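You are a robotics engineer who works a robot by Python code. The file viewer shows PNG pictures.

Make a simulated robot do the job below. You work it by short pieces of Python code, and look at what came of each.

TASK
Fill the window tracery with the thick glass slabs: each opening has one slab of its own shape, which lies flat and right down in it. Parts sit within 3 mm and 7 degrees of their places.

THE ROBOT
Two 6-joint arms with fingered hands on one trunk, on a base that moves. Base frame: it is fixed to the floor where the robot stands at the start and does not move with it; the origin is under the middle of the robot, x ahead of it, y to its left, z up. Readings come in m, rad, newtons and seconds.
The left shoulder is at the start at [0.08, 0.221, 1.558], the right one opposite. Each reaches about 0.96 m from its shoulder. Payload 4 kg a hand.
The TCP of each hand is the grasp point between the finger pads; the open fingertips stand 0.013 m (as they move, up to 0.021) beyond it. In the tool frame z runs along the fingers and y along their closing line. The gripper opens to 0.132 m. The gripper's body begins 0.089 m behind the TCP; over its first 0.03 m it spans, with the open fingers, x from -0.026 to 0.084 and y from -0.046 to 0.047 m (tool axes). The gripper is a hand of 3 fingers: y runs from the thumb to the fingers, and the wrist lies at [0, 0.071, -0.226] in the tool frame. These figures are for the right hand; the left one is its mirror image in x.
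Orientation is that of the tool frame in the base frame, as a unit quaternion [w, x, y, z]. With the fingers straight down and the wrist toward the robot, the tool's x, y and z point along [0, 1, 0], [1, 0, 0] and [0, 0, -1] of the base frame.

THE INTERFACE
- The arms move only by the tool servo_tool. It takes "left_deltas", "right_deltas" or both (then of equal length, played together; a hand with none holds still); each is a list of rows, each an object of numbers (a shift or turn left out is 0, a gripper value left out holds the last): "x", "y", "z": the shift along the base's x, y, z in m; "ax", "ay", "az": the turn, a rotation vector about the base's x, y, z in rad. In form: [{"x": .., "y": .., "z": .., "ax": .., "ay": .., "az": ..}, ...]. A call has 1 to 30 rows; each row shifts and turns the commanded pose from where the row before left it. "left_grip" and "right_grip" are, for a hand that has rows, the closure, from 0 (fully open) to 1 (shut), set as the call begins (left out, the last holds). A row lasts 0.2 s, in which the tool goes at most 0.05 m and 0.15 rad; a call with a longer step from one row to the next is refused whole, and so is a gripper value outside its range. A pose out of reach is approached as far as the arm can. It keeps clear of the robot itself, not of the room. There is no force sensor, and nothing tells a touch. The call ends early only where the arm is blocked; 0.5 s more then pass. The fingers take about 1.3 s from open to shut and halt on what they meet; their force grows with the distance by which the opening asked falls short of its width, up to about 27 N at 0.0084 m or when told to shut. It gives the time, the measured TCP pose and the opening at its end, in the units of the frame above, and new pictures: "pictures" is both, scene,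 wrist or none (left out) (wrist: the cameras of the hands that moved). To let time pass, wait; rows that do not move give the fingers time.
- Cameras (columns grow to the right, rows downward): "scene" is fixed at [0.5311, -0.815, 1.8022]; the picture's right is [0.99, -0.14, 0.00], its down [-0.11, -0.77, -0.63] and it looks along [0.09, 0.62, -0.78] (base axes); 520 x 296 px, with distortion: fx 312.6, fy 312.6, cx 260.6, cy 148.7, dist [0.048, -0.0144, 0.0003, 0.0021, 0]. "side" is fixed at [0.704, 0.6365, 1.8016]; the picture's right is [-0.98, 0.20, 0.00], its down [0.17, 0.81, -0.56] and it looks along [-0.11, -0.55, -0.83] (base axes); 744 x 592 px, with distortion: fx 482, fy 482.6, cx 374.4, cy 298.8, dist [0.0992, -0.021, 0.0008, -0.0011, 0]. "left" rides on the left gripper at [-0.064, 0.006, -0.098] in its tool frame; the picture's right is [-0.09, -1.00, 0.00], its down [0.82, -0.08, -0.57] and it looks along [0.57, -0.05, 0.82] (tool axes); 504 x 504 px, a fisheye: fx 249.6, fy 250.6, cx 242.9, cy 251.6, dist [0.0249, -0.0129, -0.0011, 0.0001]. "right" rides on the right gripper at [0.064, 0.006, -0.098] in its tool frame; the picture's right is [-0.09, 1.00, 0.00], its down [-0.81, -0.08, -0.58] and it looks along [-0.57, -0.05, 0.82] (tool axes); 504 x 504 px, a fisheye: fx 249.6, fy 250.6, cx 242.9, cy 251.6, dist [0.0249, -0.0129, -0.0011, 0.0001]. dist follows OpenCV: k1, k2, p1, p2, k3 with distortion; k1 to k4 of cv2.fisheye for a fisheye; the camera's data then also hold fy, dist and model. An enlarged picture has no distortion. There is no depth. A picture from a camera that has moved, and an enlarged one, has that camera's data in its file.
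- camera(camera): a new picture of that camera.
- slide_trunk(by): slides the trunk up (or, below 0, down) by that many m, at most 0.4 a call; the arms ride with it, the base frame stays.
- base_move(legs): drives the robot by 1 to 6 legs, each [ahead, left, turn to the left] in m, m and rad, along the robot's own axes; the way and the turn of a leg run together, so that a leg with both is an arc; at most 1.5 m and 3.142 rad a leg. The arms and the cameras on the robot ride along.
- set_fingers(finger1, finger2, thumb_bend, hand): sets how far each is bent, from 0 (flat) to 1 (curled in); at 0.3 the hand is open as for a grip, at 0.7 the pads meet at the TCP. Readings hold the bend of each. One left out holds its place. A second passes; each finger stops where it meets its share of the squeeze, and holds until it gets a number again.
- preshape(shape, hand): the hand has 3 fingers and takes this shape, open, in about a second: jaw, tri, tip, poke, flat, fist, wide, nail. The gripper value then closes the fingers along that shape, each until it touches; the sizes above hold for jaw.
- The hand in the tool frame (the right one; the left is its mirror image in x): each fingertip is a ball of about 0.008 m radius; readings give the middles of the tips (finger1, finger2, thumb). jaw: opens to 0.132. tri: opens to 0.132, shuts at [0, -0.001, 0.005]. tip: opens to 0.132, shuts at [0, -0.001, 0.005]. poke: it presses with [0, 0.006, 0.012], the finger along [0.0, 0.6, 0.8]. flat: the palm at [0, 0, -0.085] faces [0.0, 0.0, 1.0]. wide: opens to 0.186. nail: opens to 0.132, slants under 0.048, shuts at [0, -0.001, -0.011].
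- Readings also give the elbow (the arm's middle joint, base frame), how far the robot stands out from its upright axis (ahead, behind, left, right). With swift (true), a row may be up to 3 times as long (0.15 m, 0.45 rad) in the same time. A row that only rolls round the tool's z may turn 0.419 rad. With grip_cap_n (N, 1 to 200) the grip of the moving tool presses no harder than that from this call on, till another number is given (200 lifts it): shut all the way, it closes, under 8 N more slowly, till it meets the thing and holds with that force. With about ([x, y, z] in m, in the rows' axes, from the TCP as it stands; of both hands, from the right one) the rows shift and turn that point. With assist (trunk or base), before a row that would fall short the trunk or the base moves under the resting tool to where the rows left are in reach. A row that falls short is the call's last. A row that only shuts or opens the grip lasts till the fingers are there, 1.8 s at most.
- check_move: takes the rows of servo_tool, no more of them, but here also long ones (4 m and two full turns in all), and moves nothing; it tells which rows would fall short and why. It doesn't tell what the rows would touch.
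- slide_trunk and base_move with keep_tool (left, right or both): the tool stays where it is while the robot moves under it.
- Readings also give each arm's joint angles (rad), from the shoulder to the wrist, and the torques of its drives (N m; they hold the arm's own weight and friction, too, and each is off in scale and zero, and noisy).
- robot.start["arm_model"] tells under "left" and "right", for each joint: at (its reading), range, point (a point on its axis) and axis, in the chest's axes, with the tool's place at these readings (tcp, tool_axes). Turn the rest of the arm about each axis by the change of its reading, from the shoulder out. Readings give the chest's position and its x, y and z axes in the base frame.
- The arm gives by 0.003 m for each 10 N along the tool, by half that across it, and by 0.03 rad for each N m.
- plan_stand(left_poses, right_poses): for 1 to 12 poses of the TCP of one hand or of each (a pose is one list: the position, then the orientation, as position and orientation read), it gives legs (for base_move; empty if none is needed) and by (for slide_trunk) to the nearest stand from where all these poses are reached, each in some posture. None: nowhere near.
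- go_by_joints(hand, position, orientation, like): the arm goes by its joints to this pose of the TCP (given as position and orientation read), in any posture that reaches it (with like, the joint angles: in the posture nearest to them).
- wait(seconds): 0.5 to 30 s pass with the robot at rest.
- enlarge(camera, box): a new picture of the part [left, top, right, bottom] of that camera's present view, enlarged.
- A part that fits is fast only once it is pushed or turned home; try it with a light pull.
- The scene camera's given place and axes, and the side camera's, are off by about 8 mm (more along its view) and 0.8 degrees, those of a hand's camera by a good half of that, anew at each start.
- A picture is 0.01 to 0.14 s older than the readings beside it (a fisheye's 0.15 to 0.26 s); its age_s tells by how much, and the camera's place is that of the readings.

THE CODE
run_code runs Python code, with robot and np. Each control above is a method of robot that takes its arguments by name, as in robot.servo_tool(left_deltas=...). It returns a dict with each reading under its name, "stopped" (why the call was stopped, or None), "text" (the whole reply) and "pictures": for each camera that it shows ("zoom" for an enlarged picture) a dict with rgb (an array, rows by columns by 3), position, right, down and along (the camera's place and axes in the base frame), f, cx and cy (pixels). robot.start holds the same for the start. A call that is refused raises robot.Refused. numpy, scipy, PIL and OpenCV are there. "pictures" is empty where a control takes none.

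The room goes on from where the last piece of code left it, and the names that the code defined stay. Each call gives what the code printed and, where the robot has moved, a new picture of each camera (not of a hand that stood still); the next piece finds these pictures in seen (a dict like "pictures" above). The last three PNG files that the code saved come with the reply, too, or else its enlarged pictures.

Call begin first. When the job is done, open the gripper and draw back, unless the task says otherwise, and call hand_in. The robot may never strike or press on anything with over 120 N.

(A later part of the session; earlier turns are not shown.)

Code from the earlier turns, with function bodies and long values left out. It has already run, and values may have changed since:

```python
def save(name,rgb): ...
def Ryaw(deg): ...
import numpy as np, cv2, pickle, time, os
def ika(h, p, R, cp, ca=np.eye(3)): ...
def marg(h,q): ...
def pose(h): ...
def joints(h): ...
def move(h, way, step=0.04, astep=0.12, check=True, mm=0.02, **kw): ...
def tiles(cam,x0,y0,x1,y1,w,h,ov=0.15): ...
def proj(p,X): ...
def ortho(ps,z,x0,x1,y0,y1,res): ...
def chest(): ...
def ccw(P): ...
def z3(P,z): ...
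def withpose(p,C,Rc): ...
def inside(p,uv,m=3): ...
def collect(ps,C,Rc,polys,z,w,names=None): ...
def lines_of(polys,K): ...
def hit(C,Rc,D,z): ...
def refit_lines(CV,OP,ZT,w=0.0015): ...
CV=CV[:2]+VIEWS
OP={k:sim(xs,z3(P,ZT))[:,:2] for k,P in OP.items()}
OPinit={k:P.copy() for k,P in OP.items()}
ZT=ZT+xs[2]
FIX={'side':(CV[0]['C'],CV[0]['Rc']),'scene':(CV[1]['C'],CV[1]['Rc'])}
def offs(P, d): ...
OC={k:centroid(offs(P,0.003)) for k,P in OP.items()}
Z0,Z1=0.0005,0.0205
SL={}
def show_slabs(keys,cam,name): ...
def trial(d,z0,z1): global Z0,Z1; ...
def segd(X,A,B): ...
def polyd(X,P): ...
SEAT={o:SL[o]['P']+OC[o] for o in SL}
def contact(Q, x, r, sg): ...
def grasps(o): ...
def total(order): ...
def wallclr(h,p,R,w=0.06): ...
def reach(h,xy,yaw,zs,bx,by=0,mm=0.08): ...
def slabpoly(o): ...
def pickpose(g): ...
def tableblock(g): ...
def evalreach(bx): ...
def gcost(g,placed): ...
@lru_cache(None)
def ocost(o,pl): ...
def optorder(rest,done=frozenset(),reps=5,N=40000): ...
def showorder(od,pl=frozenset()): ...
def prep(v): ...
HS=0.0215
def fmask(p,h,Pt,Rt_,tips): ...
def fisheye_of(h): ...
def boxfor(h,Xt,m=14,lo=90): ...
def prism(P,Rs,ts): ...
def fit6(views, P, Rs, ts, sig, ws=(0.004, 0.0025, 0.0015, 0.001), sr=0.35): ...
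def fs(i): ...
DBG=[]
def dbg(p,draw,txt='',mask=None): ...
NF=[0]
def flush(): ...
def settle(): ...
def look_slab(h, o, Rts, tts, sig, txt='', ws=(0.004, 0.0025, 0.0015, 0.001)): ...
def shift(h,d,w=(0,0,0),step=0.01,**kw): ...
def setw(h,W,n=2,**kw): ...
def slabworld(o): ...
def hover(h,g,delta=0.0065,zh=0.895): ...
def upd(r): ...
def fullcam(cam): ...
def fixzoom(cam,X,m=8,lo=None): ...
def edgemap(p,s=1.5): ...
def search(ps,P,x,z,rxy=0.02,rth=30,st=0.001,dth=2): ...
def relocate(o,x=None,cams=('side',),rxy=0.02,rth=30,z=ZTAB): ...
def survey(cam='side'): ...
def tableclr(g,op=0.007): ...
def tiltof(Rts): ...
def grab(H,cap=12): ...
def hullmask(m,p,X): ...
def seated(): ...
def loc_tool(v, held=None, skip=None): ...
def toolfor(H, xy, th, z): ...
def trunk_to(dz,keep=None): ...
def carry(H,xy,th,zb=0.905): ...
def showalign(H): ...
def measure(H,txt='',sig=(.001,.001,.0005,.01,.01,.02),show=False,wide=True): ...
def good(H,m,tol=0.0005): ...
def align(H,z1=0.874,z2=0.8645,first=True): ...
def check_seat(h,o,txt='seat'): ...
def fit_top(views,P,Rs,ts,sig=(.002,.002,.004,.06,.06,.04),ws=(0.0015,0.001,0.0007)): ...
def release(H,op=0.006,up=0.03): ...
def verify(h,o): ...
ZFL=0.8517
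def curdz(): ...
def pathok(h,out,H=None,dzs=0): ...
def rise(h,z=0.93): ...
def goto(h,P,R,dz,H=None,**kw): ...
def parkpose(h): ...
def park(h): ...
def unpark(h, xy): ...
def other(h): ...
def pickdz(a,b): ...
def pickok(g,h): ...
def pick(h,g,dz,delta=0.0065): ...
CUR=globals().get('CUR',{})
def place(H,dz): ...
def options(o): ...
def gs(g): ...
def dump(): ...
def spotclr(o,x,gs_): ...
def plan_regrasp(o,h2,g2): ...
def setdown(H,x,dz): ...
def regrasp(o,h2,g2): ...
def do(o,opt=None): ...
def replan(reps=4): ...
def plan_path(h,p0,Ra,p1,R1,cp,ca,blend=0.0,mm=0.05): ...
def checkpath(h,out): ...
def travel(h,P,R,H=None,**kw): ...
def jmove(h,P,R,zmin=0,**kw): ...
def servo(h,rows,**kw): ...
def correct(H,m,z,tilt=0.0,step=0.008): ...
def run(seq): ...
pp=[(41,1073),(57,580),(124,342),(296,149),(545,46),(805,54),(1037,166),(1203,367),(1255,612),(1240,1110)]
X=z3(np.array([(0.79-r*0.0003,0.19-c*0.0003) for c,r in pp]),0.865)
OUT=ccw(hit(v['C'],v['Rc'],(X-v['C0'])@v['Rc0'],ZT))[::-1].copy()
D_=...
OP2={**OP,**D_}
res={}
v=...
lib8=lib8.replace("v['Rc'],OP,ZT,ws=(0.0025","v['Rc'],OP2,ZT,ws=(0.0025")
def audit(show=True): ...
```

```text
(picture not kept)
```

```python
lib14=r'''
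def travel(h,P,R,H=None,**kw):
    p0,Ra=pose(h);cp,ca=chest();P=np.array(P,float);sg=1 if h=='left' else -1;sh=cp+[0.0747,0.221*sg,0];errs=[]
    def mid(p,R_):
        d=p[:2]-sh[:2];r=np.linalg.norm(d);return np.r_[sh[:2]+d/r*np.clip(0.45,r-0.12,r+0.2),p[2]+0.01],R_
    def azi(p): return np.degrees(np.arctan2(p[1]-sh[1],p[0]-sh[0]))
    def station(az,r,s): return np.r_[sh[:2]+r*np.array([np.cos(np.radians(az)),np.sin(np.radians(az))]),max(0.95,min(sh[2]-0.5,max(p0[2],P[2])+0.03))],Ryaw(az+s*135)
    q1=ika(h,P,R,cp,ca)
    if marg(h,q1)<0.02: raise RuntimeError('target out of reach')
    s0=np.sign(joints(h)[6])*sg;s1=np.sign(q1[6])*sg;am=(azi(p0)+azi(P))/2
    vias=[[],[mid(p0,Ra)],[mid(P,R)]]
    for r in (0.42,0.35):
        for az in (am,am-25*sg,am+25*sg): vias+=[[station(az,r,s1)],[station(az,r,s0)]]+([[station(az,r,s0),station(az,r,s1)]] if s0!=s1 else [])
    for via in vias:
        for bl in (0.5,1.0,0.0):
            try:
                out=[];a=(p0,Ra)
                for b in via+[(P,R)]: out+=plan_path(h,*a,*b,cp,ca,bl)[0];a=b
            except RuntimeError as e: errs.append('reach');break
            lo,wc=pathok(h,out,H);l0,w0=pathok(h,[(p0,Ra),(P,R)],H)
            if not (lo>min(0.895,l0-0.002) and wc>min(0.025,w0-0.002) and wc>0.002): errs.append('low %.3f wall %.3f'%(lo,wc));continue
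            e=checkpath(h,out)
            if e: errs.append(e[-150:]);continue
            return move(h,out,step=0.049,astep=0.14,mm=0.0,**kw)
    raise RuntimeError('no path: '+' | '.join(errs)[:1500])
'''
open('lib14.py','w').write(lib14);exec(lib14)
run('S')
```

```text
== S left cost 23 fr 14 an [ -2.  -2. -15.] w 62 vm 4 T Q F H ph 207 () (0.0, -0.05, -0.1, -0.15)
regrasp S right cost 23 fr 14 an [ -2.  -2. -15.] w 62 vm 4 T Q F H ph 207 to [0.6  0.26] 15 (-0.05, -0.1, -0.15) (0.0, -0.05, -0.1, -0.15, -0.2, -0.25) (0.0, -0.05, -0.1, -0.15, -0.2)
hover n38 med0.11 inl0.76 d=[ 1.2  0.6 -1.1] mm [0.  0.  0.2] deg sd [0.18 0.12 0.4 ] | world err [-1.8 -0.1  2. ] -0.2
down n37 med0.12 inl1.00 d=[-0.4  0.  -2.1] mm [-0.  0.  0.] deg sd [0.22 0.12 0.3 ]
down n37 med0.12 inl1.00 d=[ 0.4  0.2 -1. ] mm [-0.   0.  -0.2] deg sd [0.21 0.13 0.31]
closed w 0.0572 plan 0.062 [[0.0118, 0.0369, 0.0045], [-0.0122, 0.0376, 0.0052], [0.0001, -0.037, 0.0031]]
held n25 med0.11 inl0.96 d=[ 0.1  0.9 -0.2] mm [-0.1  0.4  1. ] deg sd [0.5  0.64 0.77] tilt [-0.09  0.42] top at tool z -4.2 w 0.0572
setdown n25 med0.13 inl0.96 d=[-0.2 -0.2  0.7] mm [-0.4 -0.9  0.6] deg sd [0.44 0.59 0.77] gap 10.0
hover n38 med0.11 inl0.84 d=[ 1.1 -2.3 -1.3] mm [ 0.  -0.  -0.3] deg sd [0.18 0.11 0.39] | world err [2.4 0.8 0.5] 0.3
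down n38 med0.11 inl1.00 d=[-1.1  0.  -1.7] mm [ 0.  -0.  -0.3] deg sd [0.19 0.15 0.33]
down n38 med0.09 inl0.97 d=[-0.2 -0.8  0. ] mm [ 0.  -0.  -0.2] deg sd [0.19 0.12 0.3 ]
closed w 0.0573 plan 0.062 [[-0.0115, 0.037, 0.0054], [0.012, 0.0359, 0.0055], [-0.0008, -0.0367, 0.0045]]
held n24 med0.10 inl0.88 d=[ 0.1  0.6 -1.1] mm [ 1.2 -1.   0.7] deg sd [0.42 0.45 0.55] tilt [ 1.23 -1.01] top at tool z -2.6 w 0.0573
high xy [-0.7  2.5] up 24.0 rot [ 1.1 -0.5 -0.4] | n24 inl1.00 d=[0.2 0.1 0.2] [-0.1  0.1  0.1] | rims n65 med0.18 inl0.89 d=[-0.1 -0.4  0.1]
rim xy [-0.4  1.5] up 12.9 rot [ 0.2  0.1 -0.3] | n24 inl1.00 d=[0.  0.1 0.3] [-0.1  0.1  0.6] | rims n54 med0.23 inl0.89 d=[ 0.3  0.2 -0.6]
rim xy [-0.6  0.3] up 12.4 rot [0.4 0.1 0.3] | n24 inl1.00 d=[ 0.1 -0.1  0.1] [-0.   0.  -0.1] | rims n59 med0.27 inl0.86 d=[-0.6 -0.6 -0.4]
rim xy [-0.6  0.3] up 12.5 rot [0.4 0.1 0.3] | n24 inl1.00 d=[ 0.1 -0.1  0.1] [-0.   0.  -0.1] | rims n59 med0.27 inl0.86 d=[-0.6 -0.7 -0.4]
in xy [-0.4 -0. ] up 7.3 rot [0.  0.3 0.1] | n24 inl1.00 d=[-0.4 -0.3 -0.1] [-0.  -0.  -0.2] | rims n52 med0.26 inl0.85 d=[-1.2 -0.1 -0.6]
SEAT S n62 med0.12 inl0.85 d=[-0.4 -1.   0.4] mm [ 0.8  0.3 -0.1] deg sd [0.16 0.25 0.15] | rims n81 med0.21 inl0.94 d=[-0.3 -0.3 -0.6]
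wall s 174 seated AEFGIRST
at 532 s; pictures: scene, right, left, side, d018.png
```

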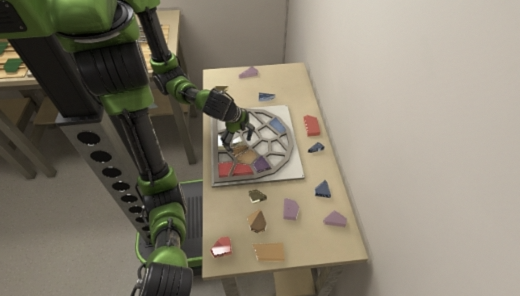

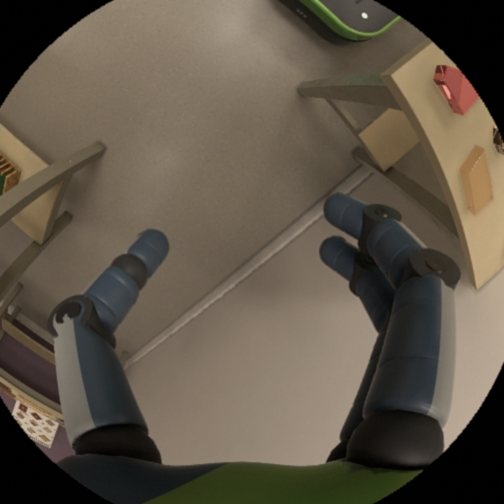

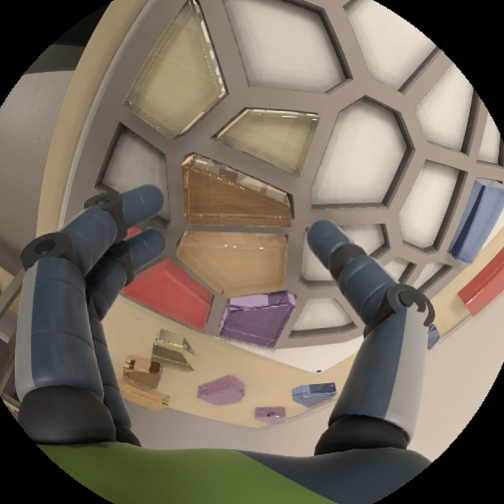

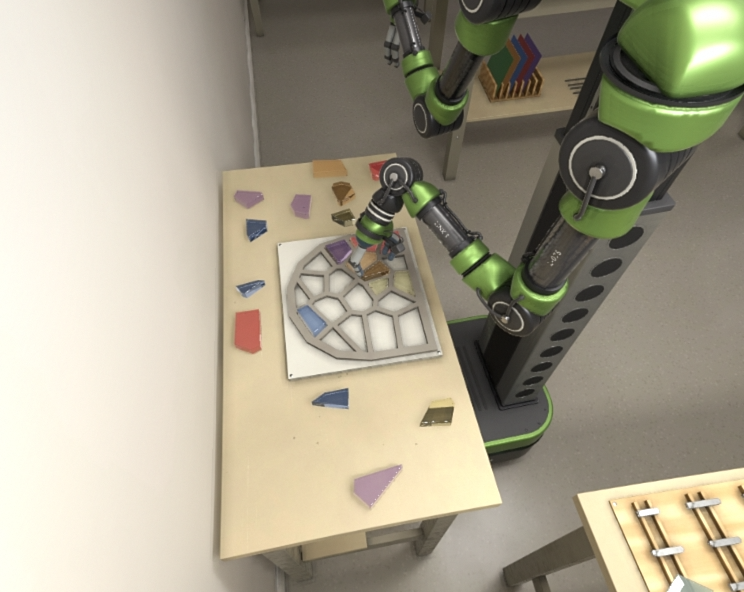

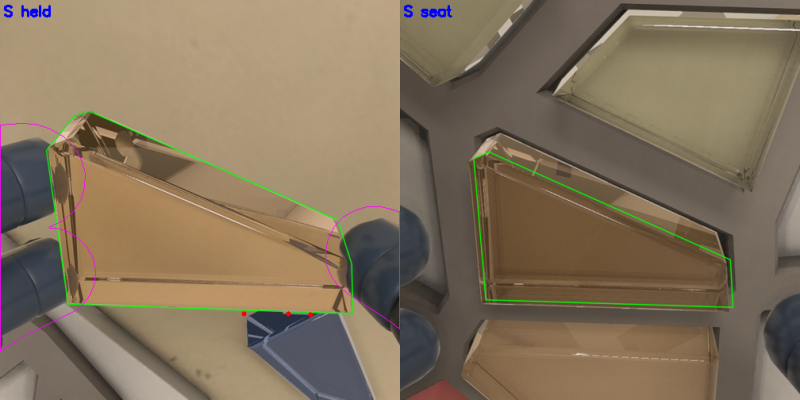

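```python
DI=0.00222
for o in SL:
    Pn=offs(OP[o],DI)-OC[o];SL[o]['P']=Pn;SEAT[o]=Pn+OC[o]
print([(round(c),h,gs(g),a) for c,h,g,a in options('H')[:3]])
run('H')
```

```text
[(54, 'left', 'cost 23 fr 16 an [-14. -14.  17.] w 43 vm 8 T  F S ph 15', (-0.05, -0.1, -0.15)), (56, 'left', 'cost 24 fr 16 an [-17. -17.  14.] w 43 vm 7 T  F S ph 12', (-0.05, -0.1, -0.15)), (57, 'left', 'cost 24 fr 17 an [-11. -11.  20.] w 43 vm 7 T  F S ph 18', (-0.05, -0.1, -0.15, -0.2))]
== H left cost 23 fr 16 an [-14. -14.  17.] w 43 vm 8 T  F S ph 15 (-0.05, -0.1, -0.15) (0.0,)
hover n40 med0.05 inl1.00 d=[-0.1  0.5 -0.4] mm [0.  0.  0.1] deg sd [0.15 0.09 0.32] | world err [0.7 1.2 0.9] -0.1
down n40 med0.05 inl0.97 d=[ 1.9 -0.5 -1.1] mm [ 0.   0.  -0.2] deg sd [0.16 0.09 0.27]
down n40 med0.06 inl0.97 d=[ 0.2  0.3 -0.2] mm [ 0.   0.  -0.2] deg sd [0.16 0.09 0.28]
closed w 0.0399 plan 0.0436 [[-0.0116, 0.0289, 0.0044], [0.012, 0.0243, 0.0051], [0.0, -0.0281, 0.0038]]
held n27 med0.18 inl0.85 d=[-0.5 -0.6 -0.7] mm [0.2 0.4 1. ] deg sd [0.26 0.17 0.47] tilt [0.17 0.42] top at tool z -1.4 w 0.0399
high xy [-3.   2.1] up 22.2 rot [0.7 0.3 0.1] | n28 inl1.00 d=[-0.1 -0.   0. ] [ 0.  -0.  -0.4] | rims n46 med0.28 inl0.78 d=[ 0.1 -0.9 -0.2]
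rim xy [0.9 0.2] up 13.8 rot [ 0.1 -0.1 -0.6] | n28 inl1.00 d=[-0.1  0.1  0.5] [ 0.  -0.1  0.3] | rims n45 med0.28 inl0.78 d=[-0.7 -1.3  0.3]
rim xy [-0.8 -0.5] up 12.8 rot [ 0.1 -0.3  0.1] | n28 inl1.00 d=[-0.  -0.4  0.6] [-0.1 -0.2  0.1] | rims n46 med0.30 inl0.74 d=[-0.9 -1.  -0.2]
rim xy [-0.6  1.1] up 13.1 rot [ 0.1 -0.3  0.2] | n28 inl1.00 d=[-0.  -0.4  0.6] [-0.1 -0.2  0.1] | rims n29 med0.21 inl0.86 d=[-0.3 -0.   0.7]
rim xy [-0.2 -0.8] up 13.5 rot [-0.1  0.4  0.2] | n28 inl1.00 d=[ 0.  -0.4  0.6] [-0.1 -0.2 -0. ] | rims n42 med0.18 inl0.88 d=[-0.2 -0.6 -1.2]
blocked; delta 6.4
wall s 92 seated AEFGIRST
at 563 s; pictures: scene, right, left, side, d019.png
```

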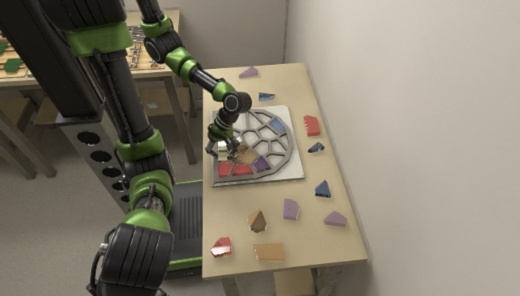

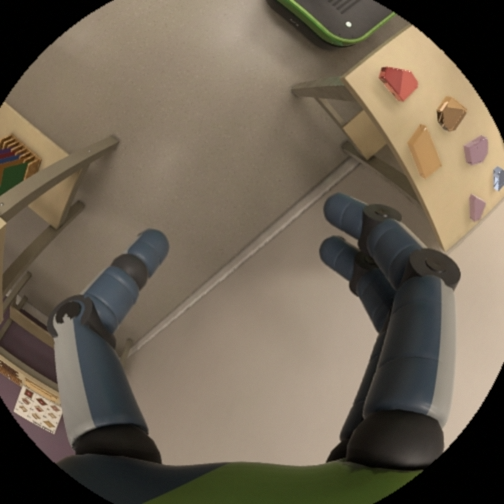

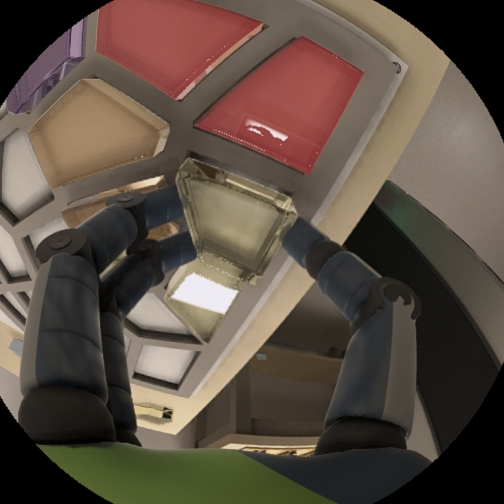

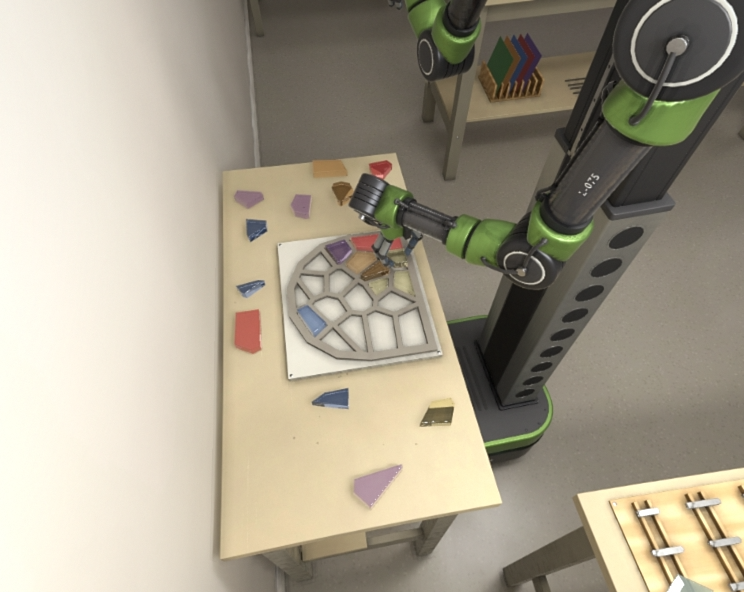

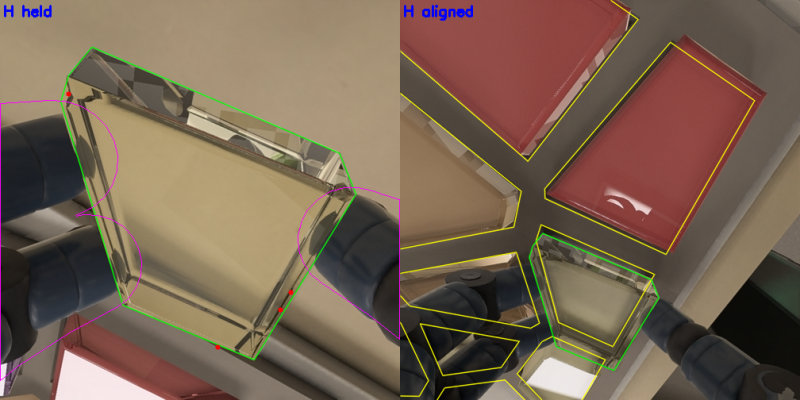

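```python
lib15=r'''
def finish_blocked(H,extra=0.002):
    h,o=H['h'],H['o'];dl=0.005-(H['tts']+H['Rts']@[0,0,HS])[2];z=ZFL+dl+extra;m=H['m']
    for k in range(3):
        correct(H,m,z,step=0.004);m=measure(H,'mouth')
        if good(H,m,0.001) and m[3][2]<z+0.001: break
    if not H['ok'] or not good(H,m,0.0016): showalign(H);raise RuntimeError('not aligned in the mouth')
    release(H,op=0.0025);i=verify(h,o);dump();return i
'''
open('lib15.py','w').write(lib15);exec(lib15)
try: finish_blocked(CUR['H'])
finally: flush()
```

```text
mouth xy [0.  0.2] up 7.9 rot [-0.1  0.4  0. ] | n28 inl1.00 d=[-0.2 -0.4  0.4] [-0.1 -0.1  0.2] | rims n44 med0.25 inl0.84 d=[-0.3 -0.7  0.3]
SEAT H n73 med0.15 inl0.82 d=[-0.5 -0.6 -0.8] mm [0.3 1.3 0.2] deg sd [0.11 0.23 0.15] | rims n50 med0.26 inl0.98 d=[-0.8 -0.4 -1. ]
at 568 s; pictures: scene, left, side, d020.png
```

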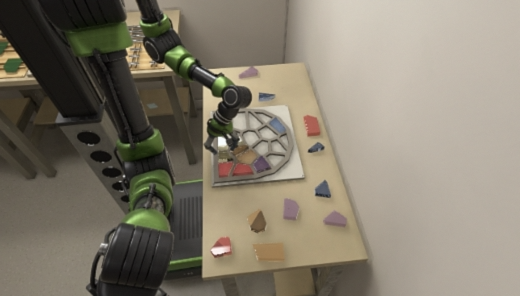

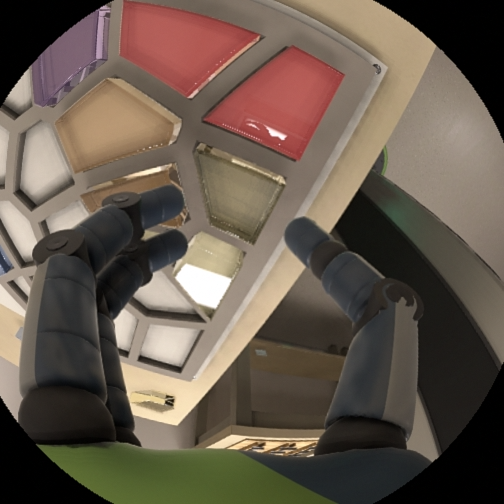

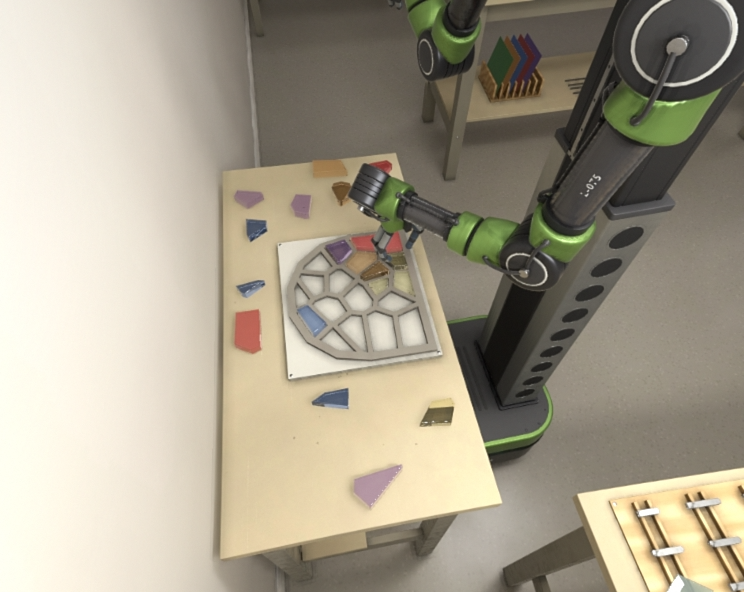

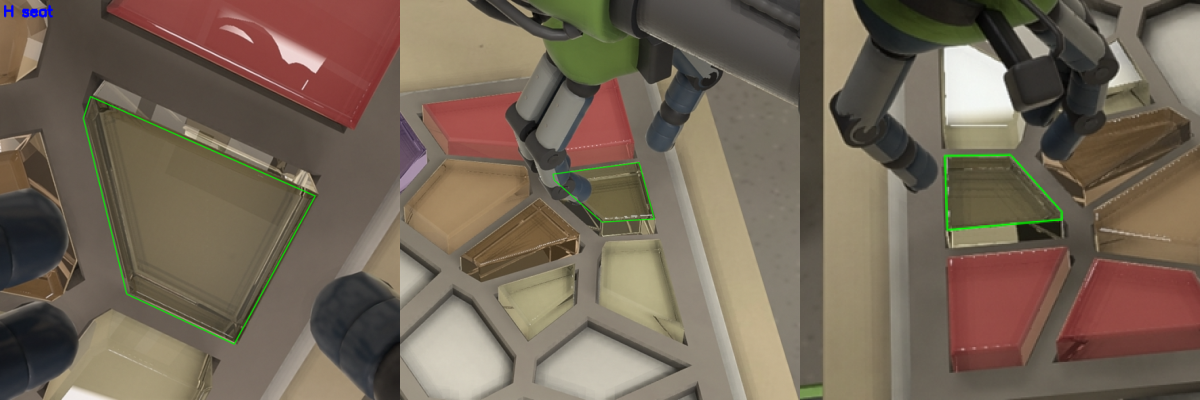

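```python
lib16=r'''
def run(seq):
    t=time.time()
    try:
        for o in seq:
            i=do(o)
            if i=='blocked': DBG.pop();i=finish_blocked(CUR['H'])
            if i['inl']<0.6 or i['x'][2]>0.0012 or np.degrees(np.abs(i['x'][3:5]).max())>3.5: print('SEAT DOUBTFUL');return
            del DBG[-2:]
    finally: flush();print('wall s',round(time.time()-t),'seated',''.join(sorted(seated())))
'''
open('lib16.py','w').write(lib16);exec(lib16)
run('B')
```

```text
== B right cost 21 fr 5 an [ 37. -27.  -1.] w 23 vm 5 T  F CO ph 177 (-0.1, -0.15) (0.0, -0.05, -0.1, -0.15, -0.2, -0.25)
hover n34 med0.02 inl0.97 d=[ 0.4  0.2 -0.3] mm [ 0.  -0.   0.2] deg sd [0.21 0.08 0.42] | world err [-0.9 -0.2  0.4] -0.1
down n32 med0.07 inl1.00 d=[ 1.1 -0.3 -1.5] mm [-0.  -0.   0.4] deg sd [0.23 0.09 0.38]
down n32 med0.05 inl1.00 d=[ 0.3  0.3 -0.4] mm [-0.  -0.   0.4] deg sd [0.23 0.09 0.38]
closed w 0.0203 plan 0.0238 [[0.012, 0.0175, 0.0047], [-0.0119, 0.0184, 0.0063], [0.0005, -0.0188, 0.0035]]
held n19 med0.04 inl1.00 d=[-0.  -0.1 -0.2] mm [ 0.5 -0.4 -0.6] deg sd [0.33 0.14 0.56] tilt [ 0.54 -0.45] top at tool z -2.1 w 0.0197
high xy [ 0.3 -0.4] up 20.8 rot [ 0.5 -0.6  0. ] | n19 inl1.00 d=[0.1 0.  0.3] [ 0.   0.1 -0.1] | rims n50 med0.14 inl0.92 d=[1.1 0.9 0.2]
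rim xy [-0.2  1.1] up 13.4 rot [-0.1  0.1 -0. ] | n19 inl1.00 d=[ 0.1 -0.   0.3] [ 0.   0.2 -0.1] | rims n53 med0.14 inl0.91 d=[ 1.1 -0.  -0.6]
rim xy [-0.4  0.1] up 12.6 rot [-0.1  0.   0. ] | n19 inl1.00 d=[ 0.1 -0.   0.3] [ 0.   0.2 -0.1] | rims n50 med0.16 inl0.92 d=[ 0.   1.2 -0.1]
in xy [-0.4  0.2] up 6.7 rot [-0.1  0.3  0.2] | n19 inl1.00 d=[ 0.1 -0.1 -0. ] [-0.1  0.1 -0.3] | rims n50 med0.15 inl0.92 d=[ 0.  -0.4 -1.2]
SEAT B n64 med0.13 inl0.81 d=[-0.3 -0.1 -0.9] mm [ 1.4 -0.9  0.7] deg sd [0.08 0.27 0.27] | rims n58 med0.14 inl0.98 d=[ 0.9 -0.5 -0.3]
wall s 104 seated ABEFGHIRST
at 608 s; pictures: scene, right, left, side, d021.png
```

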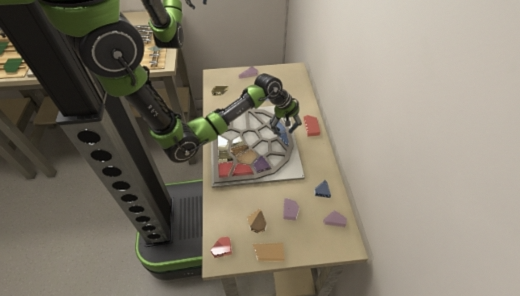

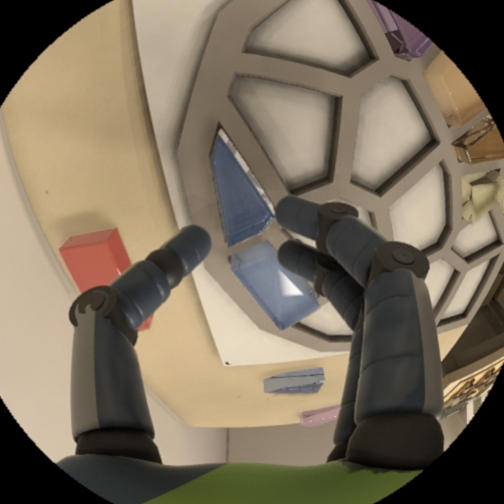

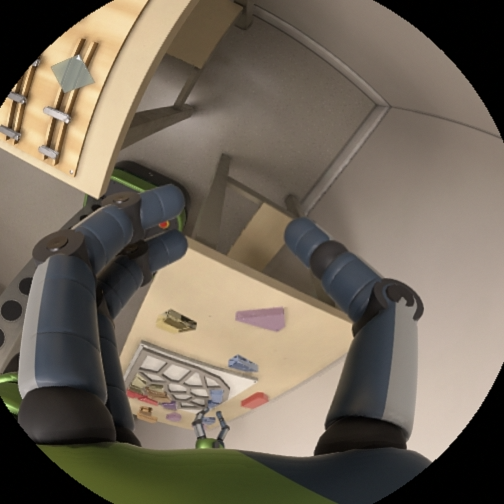

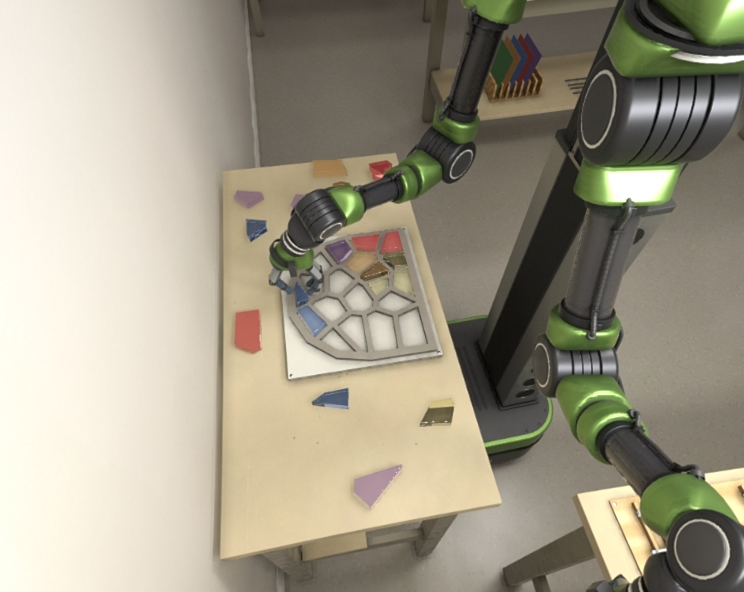

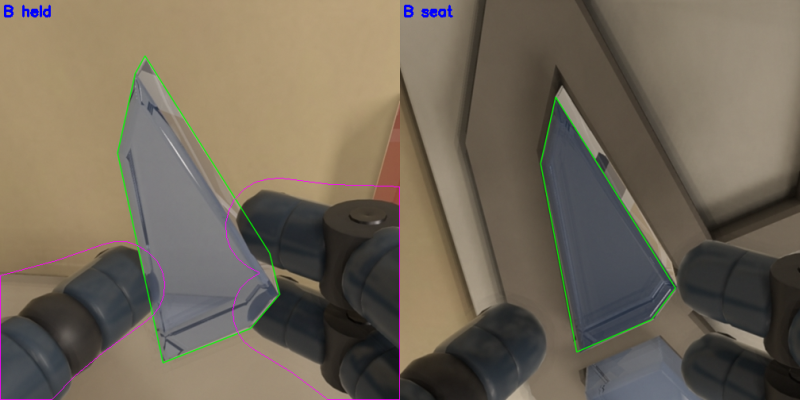

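```python
run('JQ')
```

```text
== J right cost 13 fr 8 an [-4. -4. 11.] w 49 vm 7 T K F R ph 297 (-0.05, -0.1) (0.0, -0.05, -0.1, -0.15)
hover n44 med0.05 inl1.00 d=[ 0.9 -0.4  0.6] mm [-0.   0.  -0.5] deg sd [0.17 0.09 0.28] | world err [-0.  -1.   0.2] 0.4
down n44 med0.07 inl1.00 d=[ 1.3  0.8 -0.9] mm [-0.  -0.   0.2] deg sd [0.16 0.09 0.24]
down n44 med0.07 inl1.00 d=[ 0.1 -0.1  0.2] mm [-0.   0.   0.2] deg sd [0.17 0.09 0.24]
closed w 0.0455 plan 0.0491 [[0.0116, 0.0299, 0.0053], [-0.0118, 0.0309, 0.0051], [0.0002, -0.0311, 0.0037]]
held n30 med0.05 inl0.93 d=[-0.3  0.5 -0.4] mm [ 0.3 -0.1 -0.4] deg sd [0.26 0.19 0.46] tilt [ 0.27 -0.06] top at tool z -0.8 w 0.0455
high xy [-2.2 -0.1] up 24.8 rot [ 0.1 -0.2 -0.4] | n29 inl0.97 d=[-0.1 -0.3  0.4] [-0.2  0.2  0.3] | rims n62 med0.12 inl0.94 d=[ 0.3  0.  -1. ]
rim xy [-0.5 -1. ] up 12.5 rot [ 0.2 -0.4 -0.5] | n29 inl1.00 d=[-0.1 -0.3  0.5] [-0.2  0.4  0.4] | rims n55 med0.11 inl0.96 d=[ 0.2  0.4 -0.8]
rim xy [ 0.1 -0.2] up 12.7 rot [0.2 0.2 0. ] | n28 inl1.00 d=[-0.1 -0.3  0.6] [-0.2  0.3  0.4] | rims n53 med0.11 inl0.96 d=[ 0.2  0.  -0.7]
blocked; delta 5.8
mouth xy [1.2 0.7] up 8.4 rot [-0.   0.1  0.4] | n30 inl1.00 d=[ 0.2 -0.4  0.3] [-0.4  0.3  0. ] | rims n46 med0.09 inl0.96 d=[-0.2  0.6 -0.3]
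mouth xy [-0.   0.9] up 7.5 rot [-0.   0.2  0.4] | n30 inl1.00 d=[ 0.2 -0.4  0.3] [-0.4  0.3  0. ] | rims n49 med0.09 inl0.96 d=[-0.3  0.3  0. ]
mouth xy [0.6 0.8] up 6.7 rot [-0.   0.1 -0.1] | n29 inl1.00 d=[ 0.2 -0.4  0.3] [-0.4  0.3  0. ] | rims n42 med0.10 inl0.95 d=[-0.4  0.7 -0.6]
SEAT J n74 med0.10 inl0.89 d=[-1.1  0.2 -0.8] mm [0.5 1.  0. ] deg sd [0.2  0.15 0.16] | rims n79 med0.14 inl0.91 d=[-0.2  0.3 -0.3]
== Q right cost 13 fr 9 an [-8. -8. 10.] w 66 vm 7 T L F P ph 300 (0.0, -0.05, -0.1, -0.15, -0.2, -0.25) (0.0, -0.05, -0.1)
hover n46 med0.05 inl1.00 d=[ 0.5  1.2 -0.3] mm [-0.  -0.   0.1] deg sd [0.13 0.09 0.24] | world err [-0.   0.4  0.2] -0.1
down n44 med0.07 inl1.00 d=[ 0.9  0.4 -1.3] mm [0.  0.  0.2] deg sd [0.14 0.1  0.21]
down n46 med0.07 inl1.00 d=[ 0.6  0.3 -0.3] mm [0.  0.  0.2] deg sd [0.14 0.1  0.21]
closed w 0.0611 plan 0.0661 [[0.0117, 0.0381, 0.0047], [-0.0119, 0.0403, 0.0043], [-0.0008, -0.0395, 0.0034]]
held n31 med0.07 inl1.00 d=[-1.1  0.8 -0.3] mm [ 1.2 -0.6 -0. ] deg sd [0.19 0.22 0.43] tilt [ 1.28 -0.58] top at tool z -2.2 w 0.0611
high xy [-0.7  0.7] up 23.8 rot [0.8 1.  0. ] | n32 inl1.00 d=[-0.5 -0.7  0.6] [-0.1  0.3 -0.3] | rims n61 med0.15 inl0.93 d=[-0.6 -0.7 -0.7]
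rim xy [ 0.1 -0.7] up 12.7 rot [ 0.2  0.3 -0.4] | n32 inl1.00 d=[-0.5 -0.8  0.6] [-0.1  0.3  0.1] | rims n54 med0.14 inl0.94 d=[ 0.4 -0.1 -0.4]
rim xy [-0.9 -0.4] up 12.6 rot [ 0.1 -0.1  0.1] | n32 inl1.00 d=[-0.5 -0.8  0.6] [-0.1  0.3  0.1] | rims n53 med0.13 inl0.94 d=[-0.   1.4  0.3]
rim xy [-0.2 -0.5] up 12.3 rot [ 0.1 -0.1  0.1] | n32 inl1.00 d=[-0.5 -0.8  0.6] [-0.   0.3  0.1] | rims n54 med0.13 inl0.94 d=[0.3 0.9 0. ]
in xy [0.4 0.1] up 6.3 rot [ 0.2 -0.1  0.2] | n32 inl1.00 d=[-0.5 -0.9  0.6] [-0.   0.4  0.1] | rims n46 med0.11 inl0.93 d=[-0.1  0.  -0.4]
SEAT Q n74 med0.11 inl0.91 d=[-0.7  0.5 -0.1] mm [-0.8 -0.5  0.3] deg sd [0.16 0.16 0.18] | rims n63 med0.13 inl0.92 d=[-0.   0.2 -1.1]
wall s 211 seated ABEFGHIJQRST
at 677 s; pictures: scene, right, side, d022.png
```

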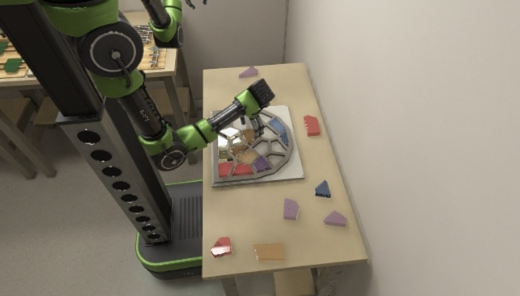

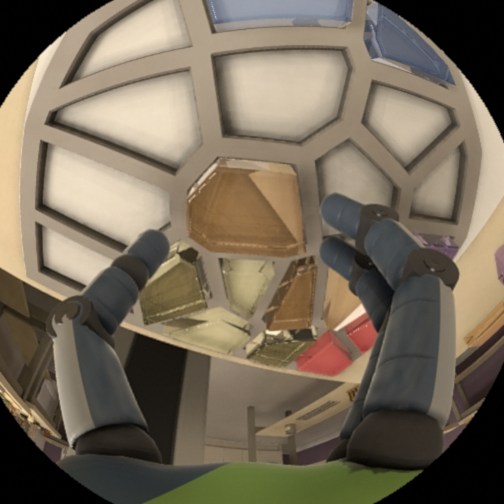

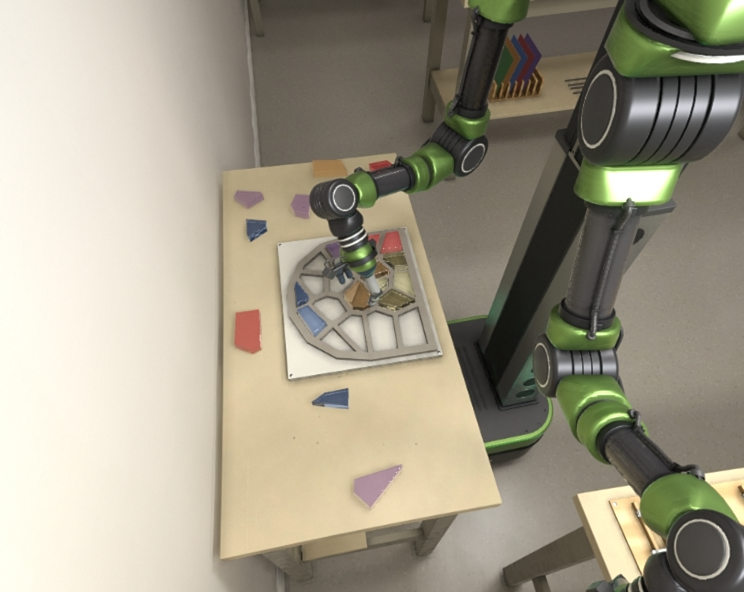

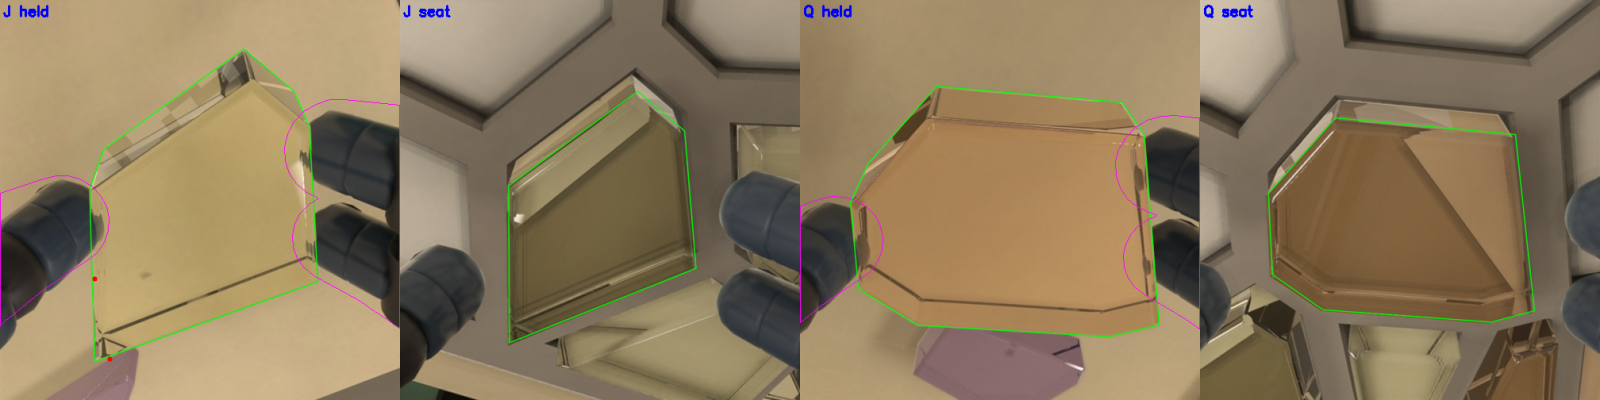

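```python
run('KC')
```

```text
== K right cost 3 fr 2 an [-1. -1.  2.] w 49 vm 31 T L F  ph 177 (0.0, -0.05, -0.1, -0.15, -0.2) (0.0, -0.05, -0.1, -0.15, -0.2)
hover n59 med0.12 inl0.86 d=[-0.3  2.2 -1.1] mm [-0. -0. -0.] deg sd [0.15 0.07 0.24] | world err [0.5 1.4 0.7] -0.0
down n58 med0.15 inl0.88 d=[ 0.9  1.6 -1.2] mm [-0.  -0.   0.1] deg sd [0.18 0.09 0.21]
down n59 med0.12 inl0.92 d=[-0.1 -0.2 -0.5] mm [-0. -0.  0.] deg sd [0.18 0.08 0.21]
closed w 0.0457 plan 0.05 [[0.0126, 0.0314, 0.0047], [-0.0118, 0.0313, 0.0054], [0.0005, -0.0322, 0.004]]
held n43 med0.06 inl0.95 d=[-0.1  0.3  0.2] mm [ 0.5 -0.2  0. ] deg sd [0.21 0.1  0.28] tilt [ 0.47 -0.23] top at tool z -1.8 w 0.0456
high xy [0.2 1.4] up 22.4 rot [-0.2 -0.6  0.1] | n43 inl0.98 d=[-0.4  0.2  0.3] [-0.1  0.5 -0.1] | rims n51 med0.28 inl0.75 d=[ 0.2  0.7 -0.5]
rim xy [-0.1  0.3] up 14.0 rot [-0.3  0.   0.2] | n43 inl0.91 d=[-0.4  0.2  0.3] [-0.1  0.5 -0.2] | rims n49 med0.24 inl0.86 d=[-0.8  0.5 -0.4]
in xy [-0.2 -1.1] up 5.1 rot [-0.4 -0.   0.2] | n42 inl0.98 d=[-0.4  0.1  0.3] [ 0.   0.7 -0.1] | rims n41 med0.14 inl0.95 d=[-0.2  0.7 -0.8]
SEAT K n109 med0.14 inl0.92 d=[ 0.1 -0.4 -0.4] mm [ 0.5 -0.4 -0.4] deg sd [0.08 0.23 0.2 ] | rims n81 med0.17 inl0.94 d=[-0.1  0.7 -0.6]
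== C right cost 23 fr 3 an [ 38. -43.   6.] w 65 vm 4 T O F D ph 291 () (0.0, -0.05, -0.1)
regrasp C right cost 21 fr 1 an [ 20. -30.   3.] w 51 vm 3 T P F B ph 354 to [ 0.6  -0.33] 210 (0.0, -0.05, -0.1, -0.15, -0.2, -0.25) (0.0, -0.05, -0.1, -0.15, -0.2) (0.0, -0.05, -0.1, -0.15, -0.2)
hover n43 med0.05 inl1.00 d=[-0.4  0.5  0.2] mm [0.  0.  0.1] deg sd [0.13 0.08 0.29] | world err [-0.9 -0.1  0.1] -0.1
down n42 med0.08 inl1.00 d=[ 0.3 -1.1  0.2] mm [-0.   0.   0.1] deg sd [0.13 0.1  0.24]
closed w 0.0471 plan 0.0511 [[0.0126, 0.027, 0.0052], [-0.013, 0.0335, 0.004], [-0.0005, -0.0327, 0.004]]
held n27 med0.07 inl1.00 d=[-0.3  0.3  0. ] mm [ 0.8 -0.6  0.2] deg sd [0.27 0.21 0.36] tilt [ 0.81 -0.55] top at tool z -2.8 w 0.0471
setdown n28 med0.04 inl1.00 d=[ 0.  -0.1  0.4] mm [-0.7 -0.  -0.2] deg sd [0.23 0.18 0.32] gap 11.3
hover n43 med0.07 inl1.00 d=[1.  0.4 0.4] mm [-0.   0.  -0.2] deg sd [0.15 0.12 0.3 ] | world err [-0.8 -0.1  0.2] 0.1
down n41 med0.03 inl1.00 d=[ 0.1 -0.1 -0.5] mm [-0.  0. -0.] deg sd [0.16 0.13 0.24]
closed w 0.0608 plan 0.066 [[0.0118, 0.0399, 0.0049], [-0.0133, 0.037, 0.0041], [-0.0005, -0.0387, 0.0039]]
held n28 med0.08 inl1.00 d=[-0.7  0.5  0.6] mm [0.7 1.8 0.4] deg sd [0.27 0.39 0.48] tilt [0.65 1.8 ] top at tool z -1.4 w 0.0606
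high xy [-0.2  0.6] up 22.5 rot [ 1.6 -1.5  0. ] | n27 inl1.00 d=[-0.3  0.2  0.5] [ 0.   0.3 -0.2] | rims n52 med0.25 inl0.92 d=[ 0.6  0.9 -0.3]
rim xy [ 0.2 -0.2] up 13.3 rot [ 0.3 -0.1  0. ] | n28 inl1.00 d=[-0.3  0.1  0.5] [ 0.   0.2 -0.2] | rims n44 med0.25 inl1.00 d=[-0.5 -0.3 -0.5]
in xy [0.2 0.1] up 5.1 rot [ 0.4 -0.2 -0.4] | n28 inl1.00 d=[-0.1 -0.   0.3] [0.1 0.2 0.2] | rims n33 med0.23 inl0.97 d=[ 0.3  0.2 -0.9]
SEAT C n56 med0.13 inl0.84 d=[-0.8  0.7 -0.7] mm [ 0.1 -0.   0.1] deg sd [0.18 0.22 0.17] | rims n71 med0.22 inl0.90 d=[ 0.6 -0.2 -0.3]
wall s 237 seated ABCEFGHIJKQRST
at 780 s; pictures: scene, right, side, d023.png
```

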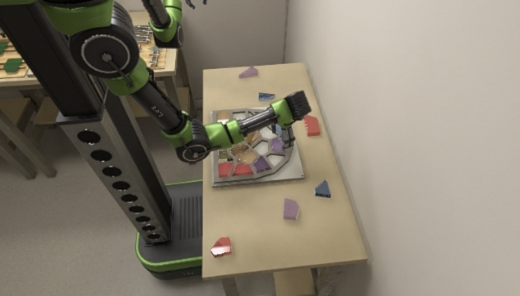

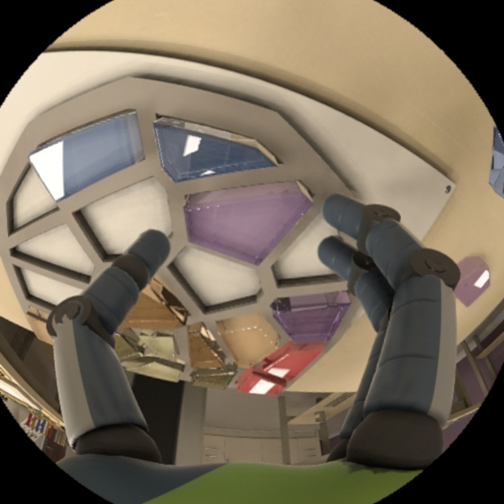

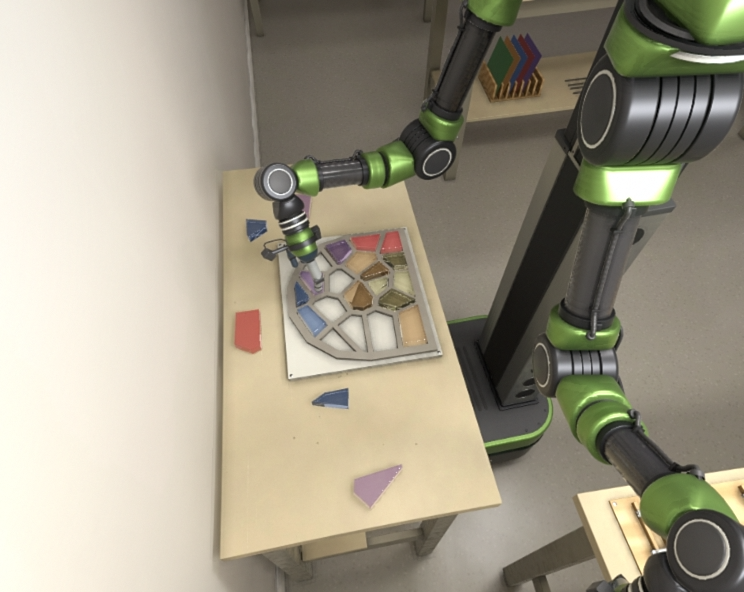

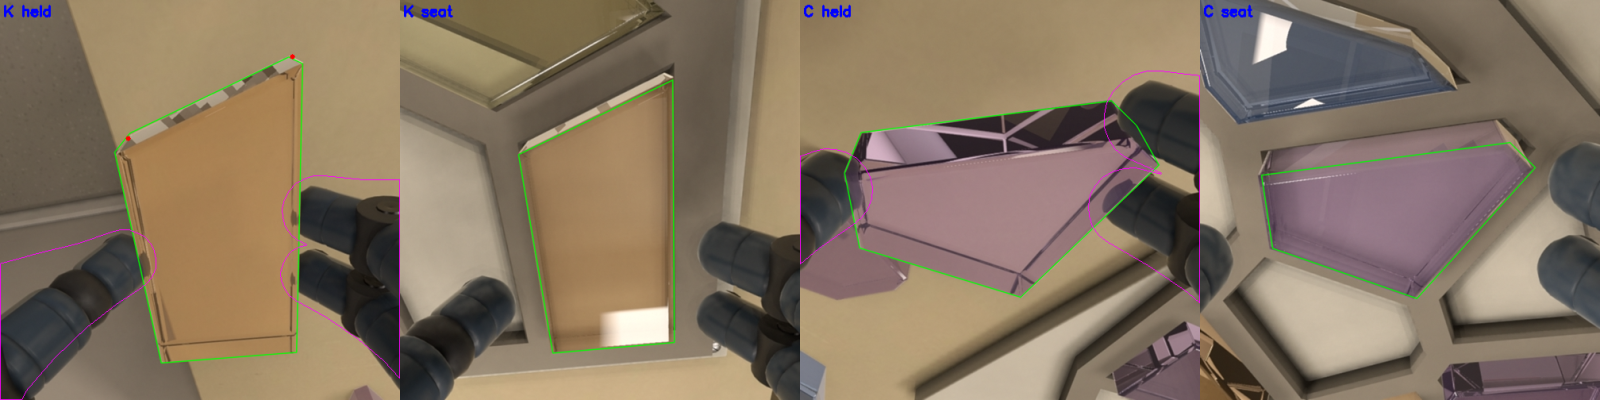

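```python
run('DP')
```

```text
== D right cost 5 fr 3 an [-2. -2.  3.] w 50 vm 7 T P F  ph 306 () (0.0,)
regrasp D right cost 27 fr 12 an [ 41.  -9. -14.] w 47 vm 7 T  F PC ph 114 to [ 0.78 -0.41] 120 (0.0, -0.05) (0.0, -0.05, -0.1, -0.15, -0.2) (0.0, -0.05, -0.1)
hover n41 med0.04 inl1.00 d=[ 0.1  0.2 -0.7] mm [-0.   0.  -0.3] deg sd [0.15 0.09 0.3 ] | world err [-0.6 -0.1  0.9] 0.3
down n38 med0.04 inl1.00 d=[ 0.3  1.1 -1.2] mm [-0.   0.   0.3] deg sd [0.16 0.1  0.24]
down n41 med0.06 inl1.00 d=[ 0.2 -0.   0.3] mm [0.  0.1 0.3] deg sd [0.16 0.09 0.23]
closed w 0.0441 plan 0.0474 [[0.012, 0.0343, 0.0052], [-0.0122, 0.027, 0.0055], [-0.0001, -0.0294, 0.0025]]
held n28 med0.10 inl1.00 d=[-0.   0.4 -0.1] mm [-0.3  0.3  0.1] deg sd [0.23 0.23 0.4 ] tilt [-0.28  0.3 ] top at tool z -2.7 w 0.0445
setdown n28 med0.07 inl1.00 d=[ 0.  -0.4  0.8] mm [-0.1  0.5 -0.3] deg sd [0.2  0.2  0.39] gap 8.9
hover n41 med0.10 inl0.98 d=[-0.9  0.2 -0.4] mm [ 0.  -0.   0.4] deg sd [0.17 0.09 0.33] | world err [ 0.5 -0.7  0.9] -0.5
down n41 med0.07 inl0.98 d=[ 1.5  0.6 -0.5] mm [-0.  0. -0.] deg sd [0.17 0.09 0.27]
down n41 med0.08 inl0.95 d=[ 0.4  0.2 -0.2] mm [-0.1 -0.  -0. ] deg sd [0.18 0.09 0.28]
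closed w 0.0475 plan 0.0506 [[0.0119, 0.0303, 0.0046], [-0.0127, 0.0324, 0.0048], [0.0008, -0.0307, 0.0031]]
held n26 med0.03 inl0.96 d=[ 0.1  0.3 -0.2] mm [0.3 0.1 0.2] deg sd [0.27 0.19 0.51] tilt [0.23 0.08] top at tool z -1.9 w 0.0475
high xy [-1.  -0.7] up 24.4 rot [ 0.7 -0.1  0.1] | n26 inl1.00 d=[-0.2  0.3  0.2] [0.1 0.1 0.1] | rims n57 med0.18 inl0.91 d=[0.3 0.3 0.1]
rim xy [-0.4  0. ] up 13.3 rot [0.3 0.  0.5] | n26 inl1.00 d=[0.1 0.3 0.2] [ 0.1  0.1 -0.3] | rims n48 med0.10 inl0.94 d=[ 0.2 -0.2 -0.3]
in xy [-0.   0.4] up 6.6 rot [-0.1  0.  -0.2] | n26 inl1.00 d=[ 0.2 -0.4  0.1] [-0.2  0.1 -0.1] | rims n40 med0.11 inl0.95 d=[ 0.1 -0.5 -1.2]
SEAT D n68 med0.11 inl0.90 d=[-0.9  0.4 -0.8] mm [-0.1  0.6 -0.5] deg sd [0.14 0.15 0.13] | rims n57 med0.16 inl0.89 d=[ 1.  -0.2 -1.5]
== P left cost 15 fr 2 an [ 24. -21.  -3.] w 66 vm 4 T O F TE ph 240 (-0.2, -0.25) (0.0, -0.05)
hover n43 med0.06 inl0.93 d=[ 1.4  0.7 -1.2] mm [-0.  -0.   0.3] deg sd [0.13 0.1  0.28] | world err [0.1 1.6 0.4] -0.3
down n41 med0.08 inl1.00 d=[ 0.2  0.  -0.6] mm [0.  0.  0.3] deg sd [0.14 0.11 0.24]
closed w 0.0616 plan 0.0663 [[-0.0117, 0.0382, 0.0044], [0.0119, 0.0424, 0.0053], [-0.0003, -0.0393, 0.0043]]
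held n30 med0.12 inl1.00 d=[ 0.2  0.8 -0.5] mm [ 1.3 -0.   0.4] deg sd [0.25 0.18 0.4 ] tilt [1.28 0.01] top at tool z -1.6 w 0.0616
high xy [-1.4 -0.2] up 23.6 rot [ 1.  -0.1  0.2] | n31 inl0.97 d=[-0.1  0.1  0.4] [-0.3 -0.  -0.1] | rims n44 med0.14 inl0.86 d=[0.3 0.1 0.5]
rim xy [-0.  -0.6] up 13.2 rot [0.2 0.  0.1] | n31 inl1.00 d=[-0.1  0.   0.2] [-0.1 -0.1 -0. ] | rims n37 med0.14 inl0.76 d=[-0.5  0.3  0.3]
blocked; delta 6.6
mouth xy [0.2 0.9] up 9.6 rot [0.2 0.  0. ] | n31 inl1.00 d=[-0.1  0.   0.2] [-0.1 -0.1  0. ] | rims n24 med0.13 inl1.00 d=[ 0.9 -0.2  0.2]
mouth xy [ 0.2 -0.6] up 6.7 rot [0.2 0.  0. ] | n30 inl1.00 d=[-0.1 -0.   0.2] [-0.  -0.1 -0. ] | rims n24 med0.11 inl0.96 d=[ 0.3 -0.4  0.1]
SEAT P n75 med0.08 inl0.91 d=[ 0.3 -0.  -0.6] mm [-0.  -0.3  0.6] deg sd [0.1  0.16 0.15] | rims n55 med0.19 inl0.87 d=[0.2 0.1 0. ]
wall s 283 seated ABCDEFGHIJKPQRST
at 897 s; pictures: scene, right, left, side, d024.png
```

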